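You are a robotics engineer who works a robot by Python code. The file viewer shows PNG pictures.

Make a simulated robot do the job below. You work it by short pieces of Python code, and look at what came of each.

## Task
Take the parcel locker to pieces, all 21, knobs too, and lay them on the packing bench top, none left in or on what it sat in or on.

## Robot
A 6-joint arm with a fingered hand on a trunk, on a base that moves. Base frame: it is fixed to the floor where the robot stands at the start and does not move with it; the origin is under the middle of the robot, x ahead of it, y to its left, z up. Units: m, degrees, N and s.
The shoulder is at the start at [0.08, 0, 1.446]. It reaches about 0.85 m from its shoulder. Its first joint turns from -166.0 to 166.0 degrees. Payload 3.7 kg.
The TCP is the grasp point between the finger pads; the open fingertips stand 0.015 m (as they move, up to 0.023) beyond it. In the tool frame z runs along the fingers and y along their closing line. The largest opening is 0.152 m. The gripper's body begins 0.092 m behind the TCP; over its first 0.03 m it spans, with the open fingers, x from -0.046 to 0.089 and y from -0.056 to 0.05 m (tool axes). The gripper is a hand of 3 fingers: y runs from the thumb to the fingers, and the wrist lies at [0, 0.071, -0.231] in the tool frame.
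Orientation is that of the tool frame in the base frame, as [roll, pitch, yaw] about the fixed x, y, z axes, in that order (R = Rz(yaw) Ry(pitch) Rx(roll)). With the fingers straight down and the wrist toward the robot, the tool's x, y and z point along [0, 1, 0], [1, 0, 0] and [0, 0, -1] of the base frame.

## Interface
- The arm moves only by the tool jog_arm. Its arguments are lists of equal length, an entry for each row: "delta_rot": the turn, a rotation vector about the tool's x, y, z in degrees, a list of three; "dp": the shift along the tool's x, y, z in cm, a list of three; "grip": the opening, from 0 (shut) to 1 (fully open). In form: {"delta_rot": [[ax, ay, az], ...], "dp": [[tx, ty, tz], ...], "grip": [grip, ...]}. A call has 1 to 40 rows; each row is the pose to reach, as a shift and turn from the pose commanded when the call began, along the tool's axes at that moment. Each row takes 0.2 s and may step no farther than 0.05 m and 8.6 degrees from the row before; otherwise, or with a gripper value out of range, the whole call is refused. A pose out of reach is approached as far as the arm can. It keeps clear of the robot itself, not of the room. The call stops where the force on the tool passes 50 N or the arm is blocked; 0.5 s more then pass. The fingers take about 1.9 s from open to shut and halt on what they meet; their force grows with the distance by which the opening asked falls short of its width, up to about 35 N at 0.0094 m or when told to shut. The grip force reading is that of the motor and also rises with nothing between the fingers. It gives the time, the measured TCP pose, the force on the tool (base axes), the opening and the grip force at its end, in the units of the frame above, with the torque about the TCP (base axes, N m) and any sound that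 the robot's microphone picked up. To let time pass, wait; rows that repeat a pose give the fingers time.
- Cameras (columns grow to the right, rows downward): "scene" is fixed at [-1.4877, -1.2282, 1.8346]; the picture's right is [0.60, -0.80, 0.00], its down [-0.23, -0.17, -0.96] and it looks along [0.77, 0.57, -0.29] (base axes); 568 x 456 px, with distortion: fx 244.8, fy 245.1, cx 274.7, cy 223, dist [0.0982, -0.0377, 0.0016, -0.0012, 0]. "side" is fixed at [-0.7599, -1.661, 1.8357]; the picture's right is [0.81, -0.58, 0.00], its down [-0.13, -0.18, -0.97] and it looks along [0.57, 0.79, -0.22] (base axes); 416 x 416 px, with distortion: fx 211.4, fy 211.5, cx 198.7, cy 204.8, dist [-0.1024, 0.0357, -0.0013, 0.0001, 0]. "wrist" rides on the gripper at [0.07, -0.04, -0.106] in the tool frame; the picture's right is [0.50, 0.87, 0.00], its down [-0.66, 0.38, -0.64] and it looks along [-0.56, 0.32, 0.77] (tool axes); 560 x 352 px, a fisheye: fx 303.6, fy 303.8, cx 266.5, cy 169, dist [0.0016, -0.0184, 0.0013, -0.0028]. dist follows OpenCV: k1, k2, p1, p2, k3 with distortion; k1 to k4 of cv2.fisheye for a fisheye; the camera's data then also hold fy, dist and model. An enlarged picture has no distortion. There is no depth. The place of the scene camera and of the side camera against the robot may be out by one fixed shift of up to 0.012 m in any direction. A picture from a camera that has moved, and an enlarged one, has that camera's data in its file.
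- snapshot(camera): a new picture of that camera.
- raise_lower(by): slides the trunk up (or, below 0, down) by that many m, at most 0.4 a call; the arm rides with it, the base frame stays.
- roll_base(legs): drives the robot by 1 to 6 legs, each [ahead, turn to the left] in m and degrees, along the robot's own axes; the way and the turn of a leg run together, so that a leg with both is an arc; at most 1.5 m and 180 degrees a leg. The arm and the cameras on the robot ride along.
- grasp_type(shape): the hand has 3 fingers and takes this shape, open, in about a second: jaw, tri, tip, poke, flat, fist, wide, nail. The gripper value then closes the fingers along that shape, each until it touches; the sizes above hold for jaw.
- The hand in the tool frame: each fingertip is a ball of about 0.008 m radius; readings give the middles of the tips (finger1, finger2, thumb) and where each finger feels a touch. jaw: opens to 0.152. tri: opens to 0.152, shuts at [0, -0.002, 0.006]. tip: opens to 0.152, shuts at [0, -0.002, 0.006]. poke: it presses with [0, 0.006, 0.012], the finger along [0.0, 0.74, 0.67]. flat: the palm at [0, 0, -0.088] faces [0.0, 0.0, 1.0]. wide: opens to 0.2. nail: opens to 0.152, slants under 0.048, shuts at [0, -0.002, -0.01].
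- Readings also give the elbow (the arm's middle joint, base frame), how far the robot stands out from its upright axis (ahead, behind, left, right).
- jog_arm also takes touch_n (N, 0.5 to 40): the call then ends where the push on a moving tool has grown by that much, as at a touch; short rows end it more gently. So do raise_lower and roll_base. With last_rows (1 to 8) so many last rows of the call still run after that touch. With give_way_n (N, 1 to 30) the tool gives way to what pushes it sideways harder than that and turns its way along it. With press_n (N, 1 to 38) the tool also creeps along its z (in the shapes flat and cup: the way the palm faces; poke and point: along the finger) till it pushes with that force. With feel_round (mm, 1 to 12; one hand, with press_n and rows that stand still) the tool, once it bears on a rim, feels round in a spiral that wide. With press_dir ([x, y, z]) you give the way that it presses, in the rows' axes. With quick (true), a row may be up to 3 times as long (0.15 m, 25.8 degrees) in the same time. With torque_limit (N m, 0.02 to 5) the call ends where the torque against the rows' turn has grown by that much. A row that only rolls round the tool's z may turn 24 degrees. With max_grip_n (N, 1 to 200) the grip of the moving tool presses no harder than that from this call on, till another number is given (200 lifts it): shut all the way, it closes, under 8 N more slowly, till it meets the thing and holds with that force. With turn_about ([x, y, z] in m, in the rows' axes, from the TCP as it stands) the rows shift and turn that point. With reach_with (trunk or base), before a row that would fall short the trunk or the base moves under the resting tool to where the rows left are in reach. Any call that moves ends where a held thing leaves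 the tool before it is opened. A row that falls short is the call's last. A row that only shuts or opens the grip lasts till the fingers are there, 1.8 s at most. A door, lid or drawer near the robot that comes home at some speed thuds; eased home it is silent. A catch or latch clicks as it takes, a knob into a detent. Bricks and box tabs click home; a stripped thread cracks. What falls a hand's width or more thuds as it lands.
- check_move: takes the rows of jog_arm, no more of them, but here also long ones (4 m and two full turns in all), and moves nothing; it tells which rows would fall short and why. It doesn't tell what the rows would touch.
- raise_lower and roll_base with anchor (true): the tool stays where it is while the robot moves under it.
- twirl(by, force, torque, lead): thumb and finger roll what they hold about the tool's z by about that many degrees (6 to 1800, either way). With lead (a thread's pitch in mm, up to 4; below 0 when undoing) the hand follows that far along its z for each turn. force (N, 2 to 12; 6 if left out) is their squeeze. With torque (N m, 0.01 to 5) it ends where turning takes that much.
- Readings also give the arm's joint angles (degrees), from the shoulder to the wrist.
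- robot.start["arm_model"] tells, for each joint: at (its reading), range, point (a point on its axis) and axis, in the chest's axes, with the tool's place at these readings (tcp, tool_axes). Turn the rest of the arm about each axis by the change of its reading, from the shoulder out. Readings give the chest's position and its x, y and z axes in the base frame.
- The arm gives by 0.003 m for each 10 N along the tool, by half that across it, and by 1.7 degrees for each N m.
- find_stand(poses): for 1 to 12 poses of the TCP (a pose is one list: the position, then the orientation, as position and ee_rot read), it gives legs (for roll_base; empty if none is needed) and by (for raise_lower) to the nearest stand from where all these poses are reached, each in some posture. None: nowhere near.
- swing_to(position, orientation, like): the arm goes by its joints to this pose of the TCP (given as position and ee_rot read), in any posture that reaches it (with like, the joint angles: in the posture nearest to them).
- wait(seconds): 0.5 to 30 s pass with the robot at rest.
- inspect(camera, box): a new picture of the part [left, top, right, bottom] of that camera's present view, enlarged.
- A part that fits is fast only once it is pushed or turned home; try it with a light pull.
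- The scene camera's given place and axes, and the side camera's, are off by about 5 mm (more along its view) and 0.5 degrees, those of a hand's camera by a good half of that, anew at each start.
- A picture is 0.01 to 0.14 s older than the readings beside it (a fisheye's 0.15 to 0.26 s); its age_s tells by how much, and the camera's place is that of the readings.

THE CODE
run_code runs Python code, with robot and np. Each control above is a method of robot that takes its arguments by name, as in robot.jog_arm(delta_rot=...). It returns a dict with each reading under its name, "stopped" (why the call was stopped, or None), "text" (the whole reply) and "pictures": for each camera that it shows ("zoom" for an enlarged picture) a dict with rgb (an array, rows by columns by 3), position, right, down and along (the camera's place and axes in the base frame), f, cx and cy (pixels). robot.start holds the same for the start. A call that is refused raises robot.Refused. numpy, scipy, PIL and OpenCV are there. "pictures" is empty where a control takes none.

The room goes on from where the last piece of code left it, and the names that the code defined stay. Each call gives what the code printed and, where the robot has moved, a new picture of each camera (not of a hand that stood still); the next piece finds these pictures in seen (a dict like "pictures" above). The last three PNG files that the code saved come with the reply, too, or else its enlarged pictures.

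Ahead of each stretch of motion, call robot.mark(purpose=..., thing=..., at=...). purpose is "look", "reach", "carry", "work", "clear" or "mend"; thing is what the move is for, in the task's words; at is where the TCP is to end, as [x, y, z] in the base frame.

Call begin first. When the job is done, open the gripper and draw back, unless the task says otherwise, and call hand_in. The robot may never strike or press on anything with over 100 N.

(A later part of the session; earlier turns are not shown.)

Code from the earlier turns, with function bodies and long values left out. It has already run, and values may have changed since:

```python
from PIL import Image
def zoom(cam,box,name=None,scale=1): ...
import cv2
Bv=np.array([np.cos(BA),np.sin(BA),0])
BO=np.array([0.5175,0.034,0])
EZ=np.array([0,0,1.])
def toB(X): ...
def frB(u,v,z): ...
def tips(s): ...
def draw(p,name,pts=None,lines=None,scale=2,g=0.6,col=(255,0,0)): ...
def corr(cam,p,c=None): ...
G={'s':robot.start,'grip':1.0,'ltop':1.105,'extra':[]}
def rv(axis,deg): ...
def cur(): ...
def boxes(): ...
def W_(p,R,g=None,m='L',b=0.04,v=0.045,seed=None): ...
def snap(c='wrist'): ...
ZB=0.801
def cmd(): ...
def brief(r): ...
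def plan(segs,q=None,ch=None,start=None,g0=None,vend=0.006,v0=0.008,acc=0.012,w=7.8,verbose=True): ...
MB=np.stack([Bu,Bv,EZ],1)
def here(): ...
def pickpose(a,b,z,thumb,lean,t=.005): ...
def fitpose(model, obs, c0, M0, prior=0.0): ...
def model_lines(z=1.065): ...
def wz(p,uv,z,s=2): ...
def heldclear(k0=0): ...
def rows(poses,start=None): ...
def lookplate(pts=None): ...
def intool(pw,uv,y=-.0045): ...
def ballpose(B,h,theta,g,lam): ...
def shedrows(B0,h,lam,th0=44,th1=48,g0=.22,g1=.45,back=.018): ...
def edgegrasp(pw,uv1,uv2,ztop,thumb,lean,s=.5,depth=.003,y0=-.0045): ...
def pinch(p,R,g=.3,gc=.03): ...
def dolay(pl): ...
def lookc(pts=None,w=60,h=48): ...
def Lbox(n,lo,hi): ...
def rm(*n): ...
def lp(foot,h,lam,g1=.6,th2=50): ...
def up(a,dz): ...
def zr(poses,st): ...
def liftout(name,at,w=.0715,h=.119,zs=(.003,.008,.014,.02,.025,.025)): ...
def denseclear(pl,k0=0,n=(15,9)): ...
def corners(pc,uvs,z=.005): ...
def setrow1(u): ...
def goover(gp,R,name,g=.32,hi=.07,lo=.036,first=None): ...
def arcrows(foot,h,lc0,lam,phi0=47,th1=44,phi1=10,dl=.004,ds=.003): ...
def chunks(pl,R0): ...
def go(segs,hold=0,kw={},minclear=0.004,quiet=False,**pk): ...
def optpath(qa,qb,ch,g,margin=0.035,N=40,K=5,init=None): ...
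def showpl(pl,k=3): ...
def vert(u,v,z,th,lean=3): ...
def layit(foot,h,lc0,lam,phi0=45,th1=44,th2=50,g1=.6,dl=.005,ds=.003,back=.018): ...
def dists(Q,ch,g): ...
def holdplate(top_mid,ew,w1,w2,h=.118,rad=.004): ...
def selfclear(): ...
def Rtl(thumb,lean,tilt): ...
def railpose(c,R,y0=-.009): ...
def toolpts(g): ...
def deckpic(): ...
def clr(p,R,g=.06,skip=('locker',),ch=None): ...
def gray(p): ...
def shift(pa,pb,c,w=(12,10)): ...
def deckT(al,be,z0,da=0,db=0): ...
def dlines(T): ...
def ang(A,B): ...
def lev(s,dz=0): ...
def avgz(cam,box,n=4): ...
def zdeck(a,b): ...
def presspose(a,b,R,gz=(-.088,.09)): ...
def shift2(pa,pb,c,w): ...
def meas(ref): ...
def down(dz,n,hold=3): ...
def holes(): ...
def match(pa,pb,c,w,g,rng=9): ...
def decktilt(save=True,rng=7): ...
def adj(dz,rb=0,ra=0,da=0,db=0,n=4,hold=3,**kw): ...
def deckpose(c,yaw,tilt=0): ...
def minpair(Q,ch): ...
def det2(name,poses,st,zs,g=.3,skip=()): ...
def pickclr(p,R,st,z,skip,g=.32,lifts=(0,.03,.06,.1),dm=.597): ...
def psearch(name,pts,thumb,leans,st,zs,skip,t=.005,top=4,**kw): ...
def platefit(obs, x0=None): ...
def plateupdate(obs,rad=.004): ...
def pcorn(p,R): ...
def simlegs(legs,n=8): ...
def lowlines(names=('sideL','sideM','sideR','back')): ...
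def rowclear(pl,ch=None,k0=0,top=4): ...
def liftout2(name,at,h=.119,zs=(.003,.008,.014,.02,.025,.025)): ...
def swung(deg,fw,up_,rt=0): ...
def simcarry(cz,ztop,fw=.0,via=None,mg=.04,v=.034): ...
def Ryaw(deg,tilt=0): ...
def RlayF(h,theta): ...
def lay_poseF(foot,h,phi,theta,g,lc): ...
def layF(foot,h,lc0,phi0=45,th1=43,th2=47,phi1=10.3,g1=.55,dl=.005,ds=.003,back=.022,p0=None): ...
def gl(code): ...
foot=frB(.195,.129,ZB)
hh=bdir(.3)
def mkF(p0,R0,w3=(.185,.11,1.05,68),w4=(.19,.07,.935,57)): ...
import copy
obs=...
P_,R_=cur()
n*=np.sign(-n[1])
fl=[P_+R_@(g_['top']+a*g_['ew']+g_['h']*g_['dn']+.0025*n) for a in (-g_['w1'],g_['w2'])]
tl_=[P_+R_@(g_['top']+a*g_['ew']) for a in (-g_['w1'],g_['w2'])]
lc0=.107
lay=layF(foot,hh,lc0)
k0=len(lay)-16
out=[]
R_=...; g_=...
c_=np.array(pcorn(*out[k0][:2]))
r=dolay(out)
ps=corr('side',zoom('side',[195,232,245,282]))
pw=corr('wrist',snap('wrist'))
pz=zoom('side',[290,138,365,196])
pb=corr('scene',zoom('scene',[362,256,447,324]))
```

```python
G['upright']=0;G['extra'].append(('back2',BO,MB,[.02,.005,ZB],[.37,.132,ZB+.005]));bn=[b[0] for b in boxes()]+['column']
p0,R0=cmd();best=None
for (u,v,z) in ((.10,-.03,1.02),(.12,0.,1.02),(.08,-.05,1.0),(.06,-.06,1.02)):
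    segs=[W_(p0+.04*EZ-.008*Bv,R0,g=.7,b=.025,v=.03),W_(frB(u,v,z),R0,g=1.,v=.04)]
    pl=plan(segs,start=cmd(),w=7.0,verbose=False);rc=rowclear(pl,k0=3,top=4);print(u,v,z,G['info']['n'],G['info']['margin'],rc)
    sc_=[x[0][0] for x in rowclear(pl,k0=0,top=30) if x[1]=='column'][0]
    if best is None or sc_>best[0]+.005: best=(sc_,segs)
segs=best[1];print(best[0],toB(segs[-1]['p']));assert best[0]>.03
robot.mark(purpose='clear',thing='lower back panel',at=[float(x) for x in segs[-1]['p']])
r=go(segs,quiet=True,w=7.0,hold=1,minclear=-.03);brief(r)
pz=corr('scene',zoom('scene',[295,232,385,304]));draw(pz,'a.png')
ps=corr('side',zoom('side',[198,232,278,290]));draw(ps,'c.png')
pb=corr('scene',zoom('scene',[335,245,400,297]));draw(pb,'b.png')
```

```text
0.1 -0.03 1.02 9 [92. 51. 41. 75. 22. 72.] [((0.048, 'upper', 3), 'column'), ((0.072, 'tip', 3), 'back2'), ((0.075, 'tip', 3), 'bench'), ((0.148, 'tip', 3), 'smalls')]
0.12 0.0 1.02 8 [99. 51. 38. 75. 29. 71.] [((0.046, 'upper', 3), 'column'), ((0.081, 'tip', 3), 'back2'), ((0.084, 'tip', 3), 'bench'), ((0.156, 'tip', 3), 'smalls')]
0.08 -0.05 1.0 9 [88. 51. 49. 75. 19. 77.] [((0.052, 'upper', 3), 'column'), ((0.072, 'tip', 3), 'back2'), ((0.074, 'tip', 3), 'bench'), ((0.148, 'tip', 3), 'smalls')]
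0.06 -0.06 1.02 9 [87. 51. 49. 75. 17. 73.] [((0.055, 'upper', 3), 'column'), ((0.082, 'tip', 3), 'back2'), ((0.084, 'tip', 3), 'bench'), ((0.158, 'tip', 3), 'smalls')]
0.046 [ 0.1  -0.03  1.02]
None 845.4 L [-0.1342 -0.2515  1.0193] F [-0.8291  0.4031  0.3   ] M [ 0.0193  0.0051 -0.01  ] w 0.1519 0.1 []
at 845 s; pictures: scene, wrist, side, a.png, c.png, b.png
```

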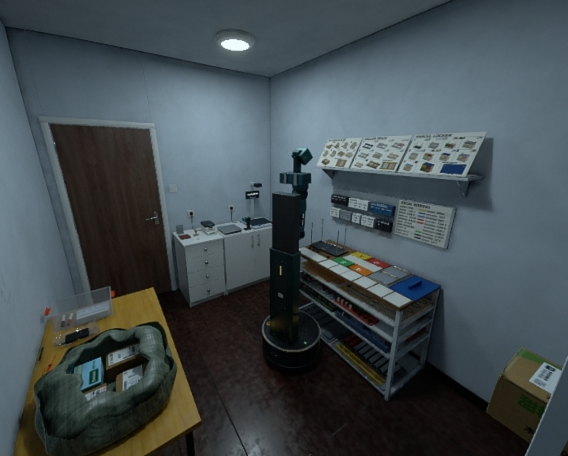

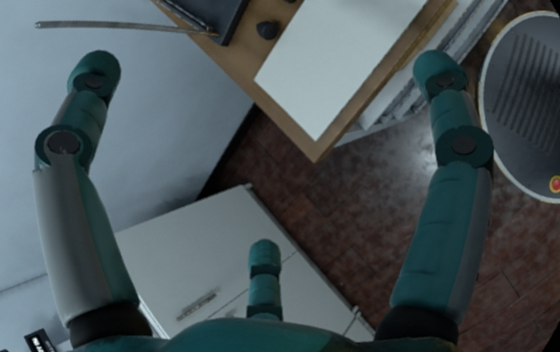

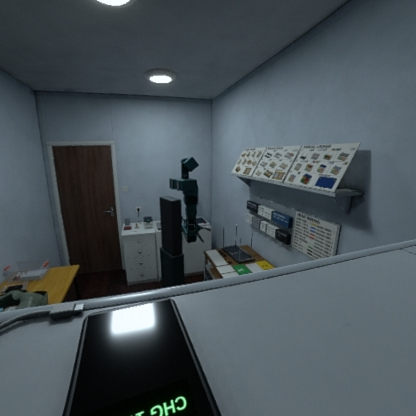

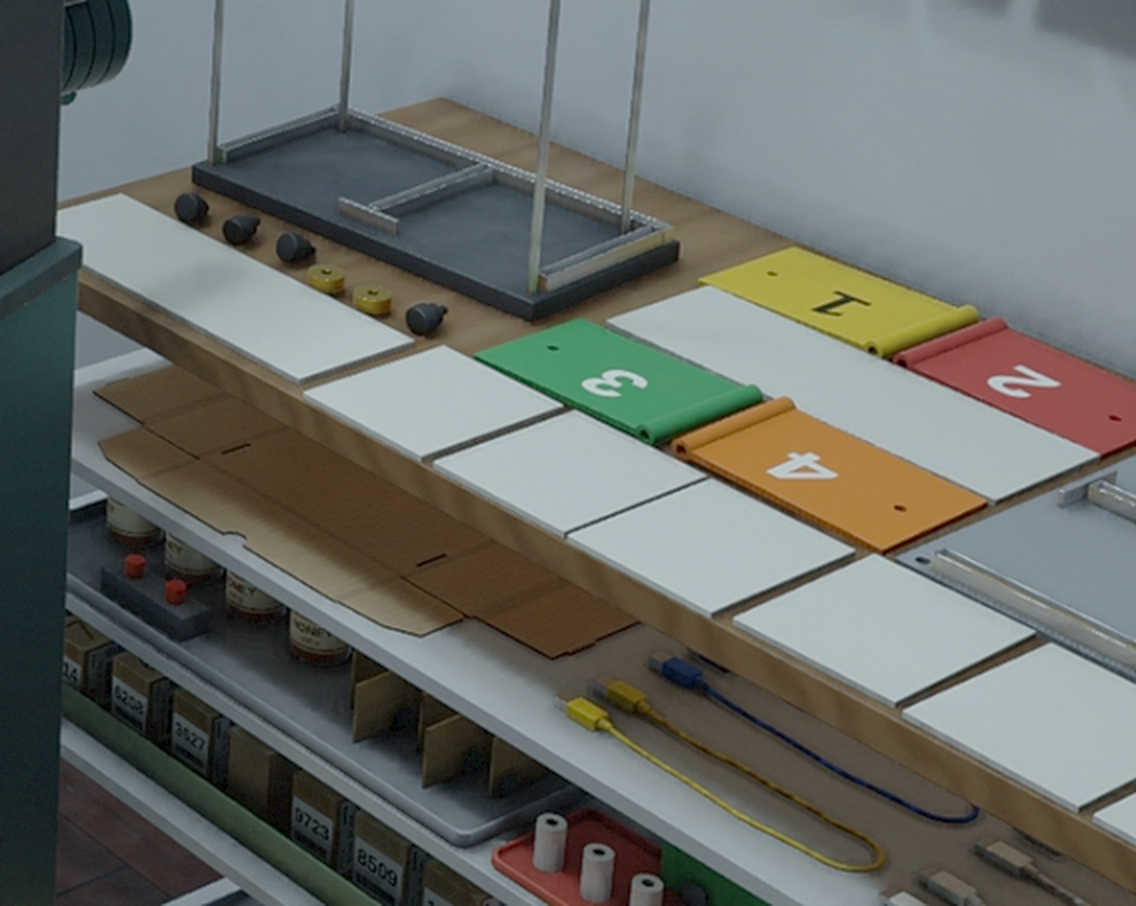

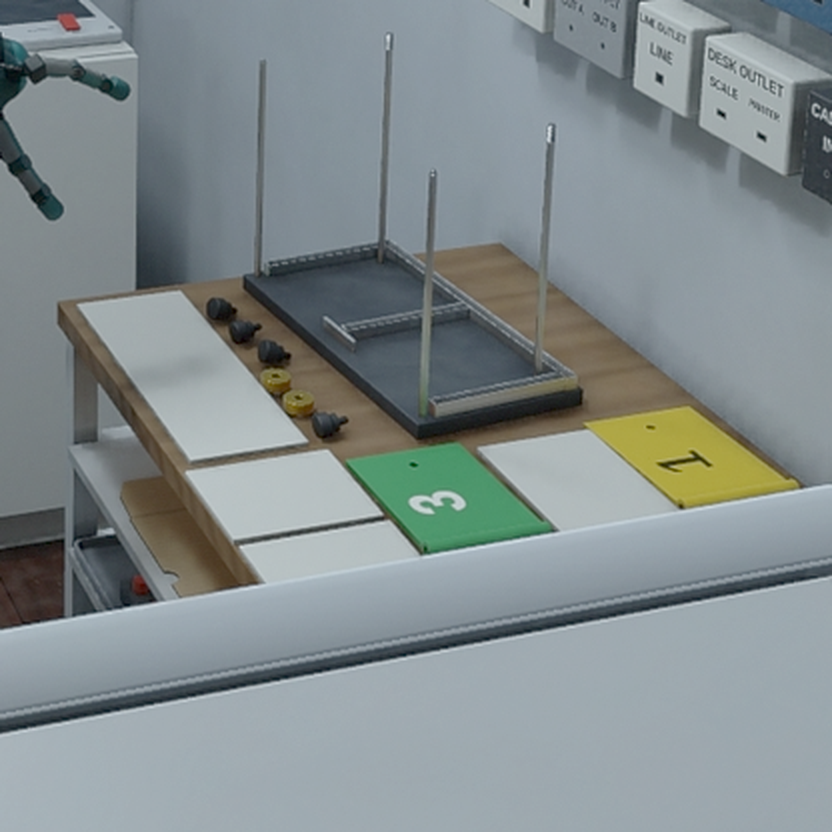

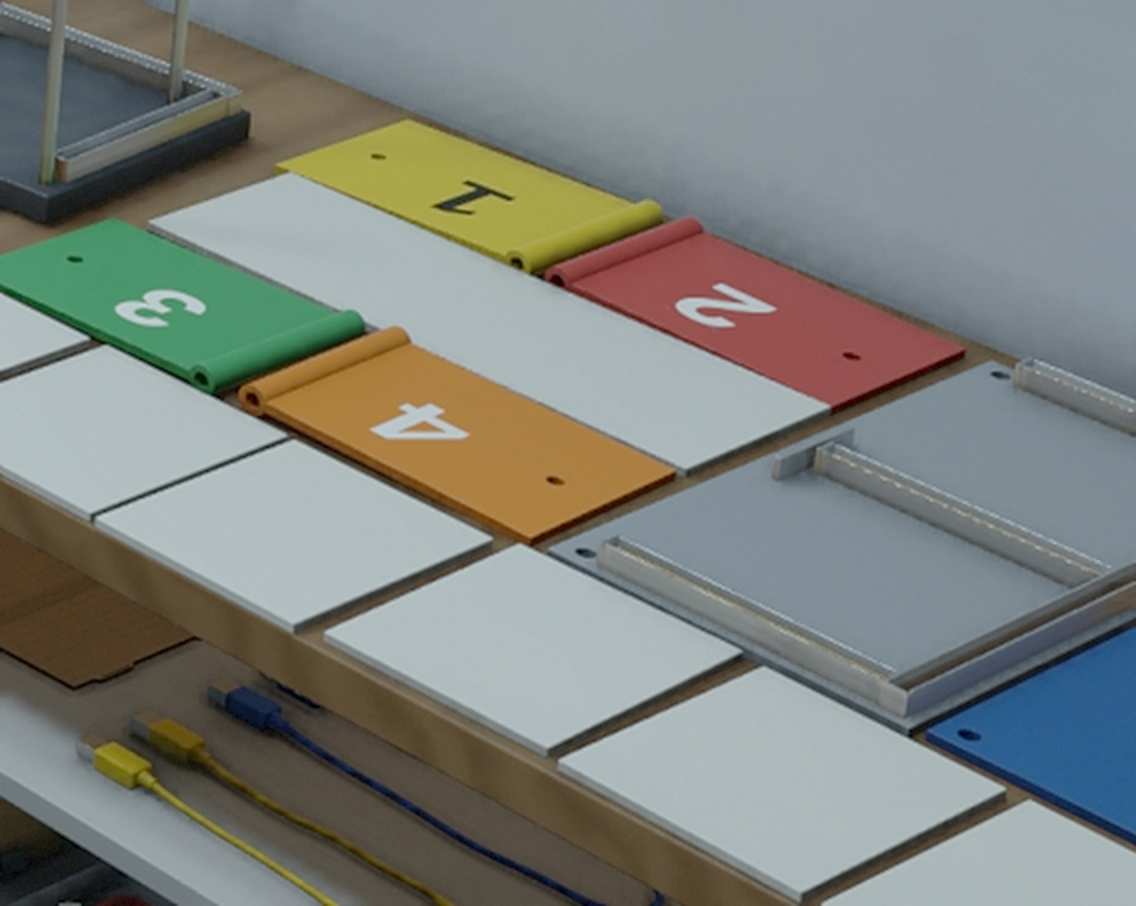

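```python
ims=[]
for bx in ([346,251,362,264],[375,262,391,275],[358,255,374,268],[336,254,352,267]):
    z_=zoom('scene',bx);ims.append(Image.fromarray(z_['rgb']).resize((568,456),Image.LANCZOS))
W=Image.new('RGB',(1136,912));[W.paste(im,(568*(i%2),456*(i//2))) for i,im in enumerate(ims)];W.save('a.png')
a_=robot.start['pictures']['scene']['rgb'];b_=snap('scene')['rgb']
d_=np.abs(cv2.GaussianBlur(a_.astype(np.float32),(3,3),0)-cv2.GaussianBlur(b_.astype(np.float32),(3,3),0)).max(2)
Image.fromarray(np.hstack([a_,b_])).save('b.png');Image.fromarray(np.clip(d_*6,0,255).astype(np.uint8)).resize((1136,912)).save('c.png')
```

```text
at 845 s; pictures: a.png, b.png, c.png
```

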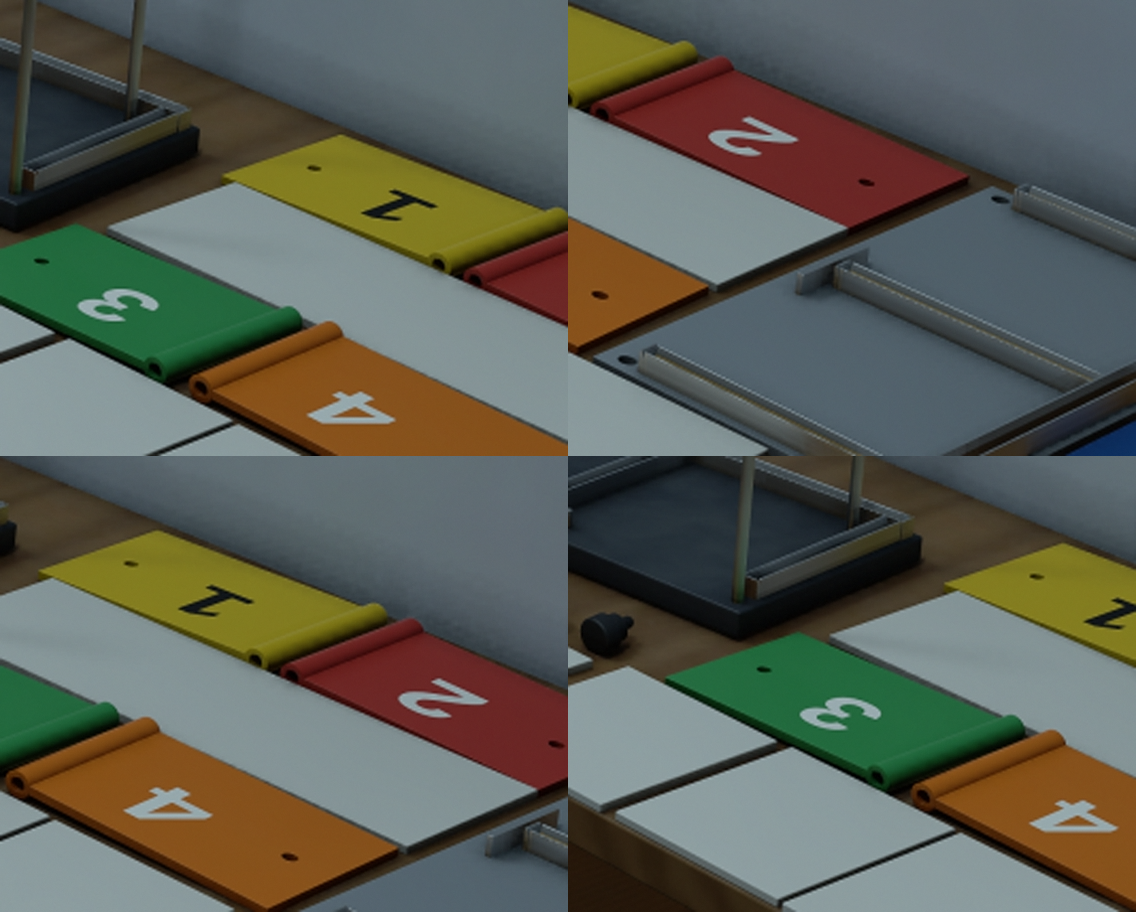

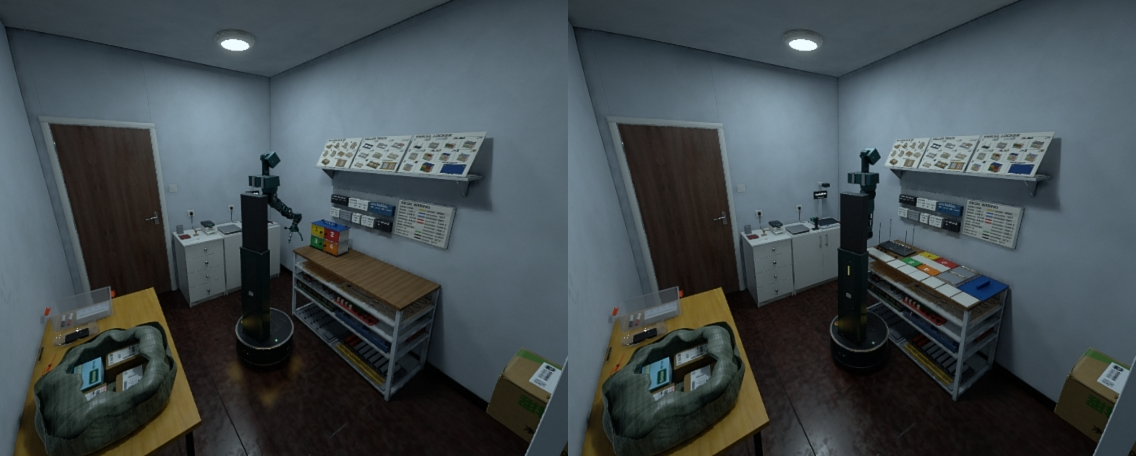

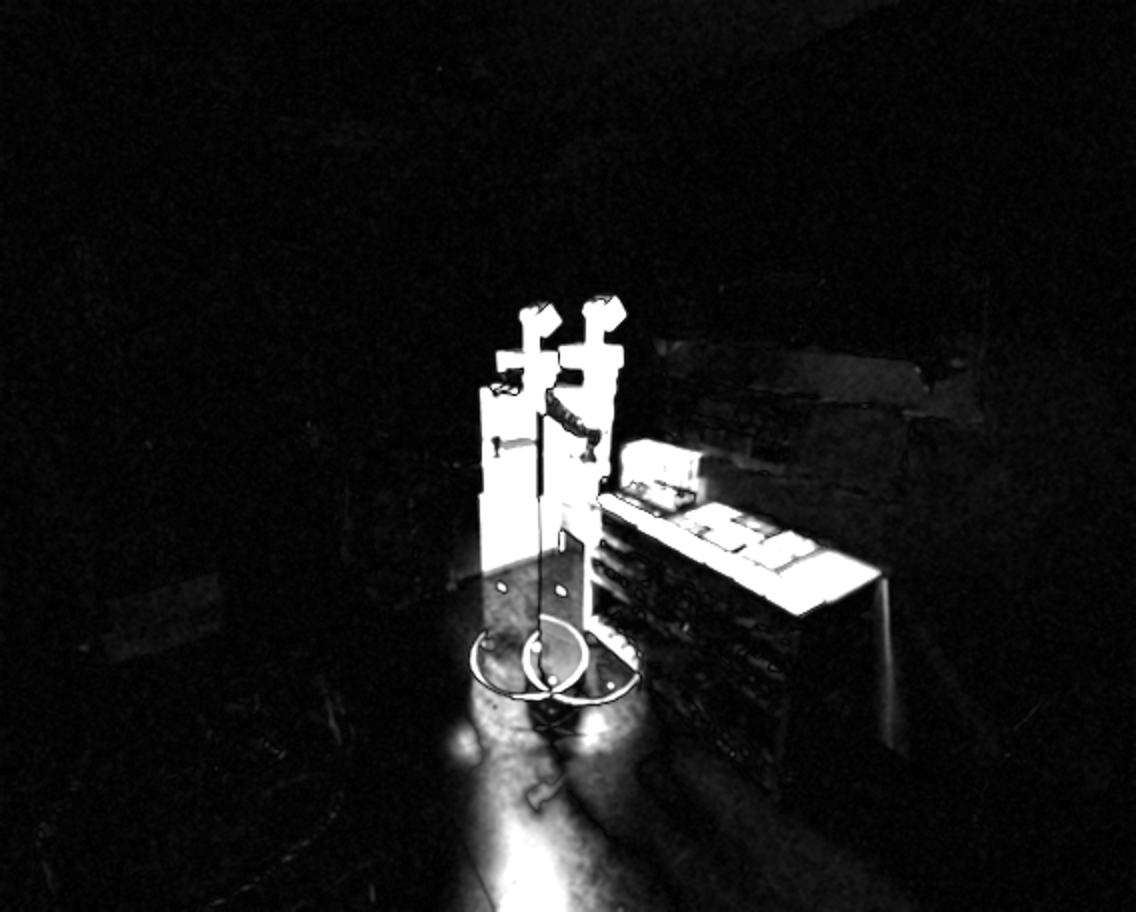

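Request:
hand_in()

```text
Handed in.
```

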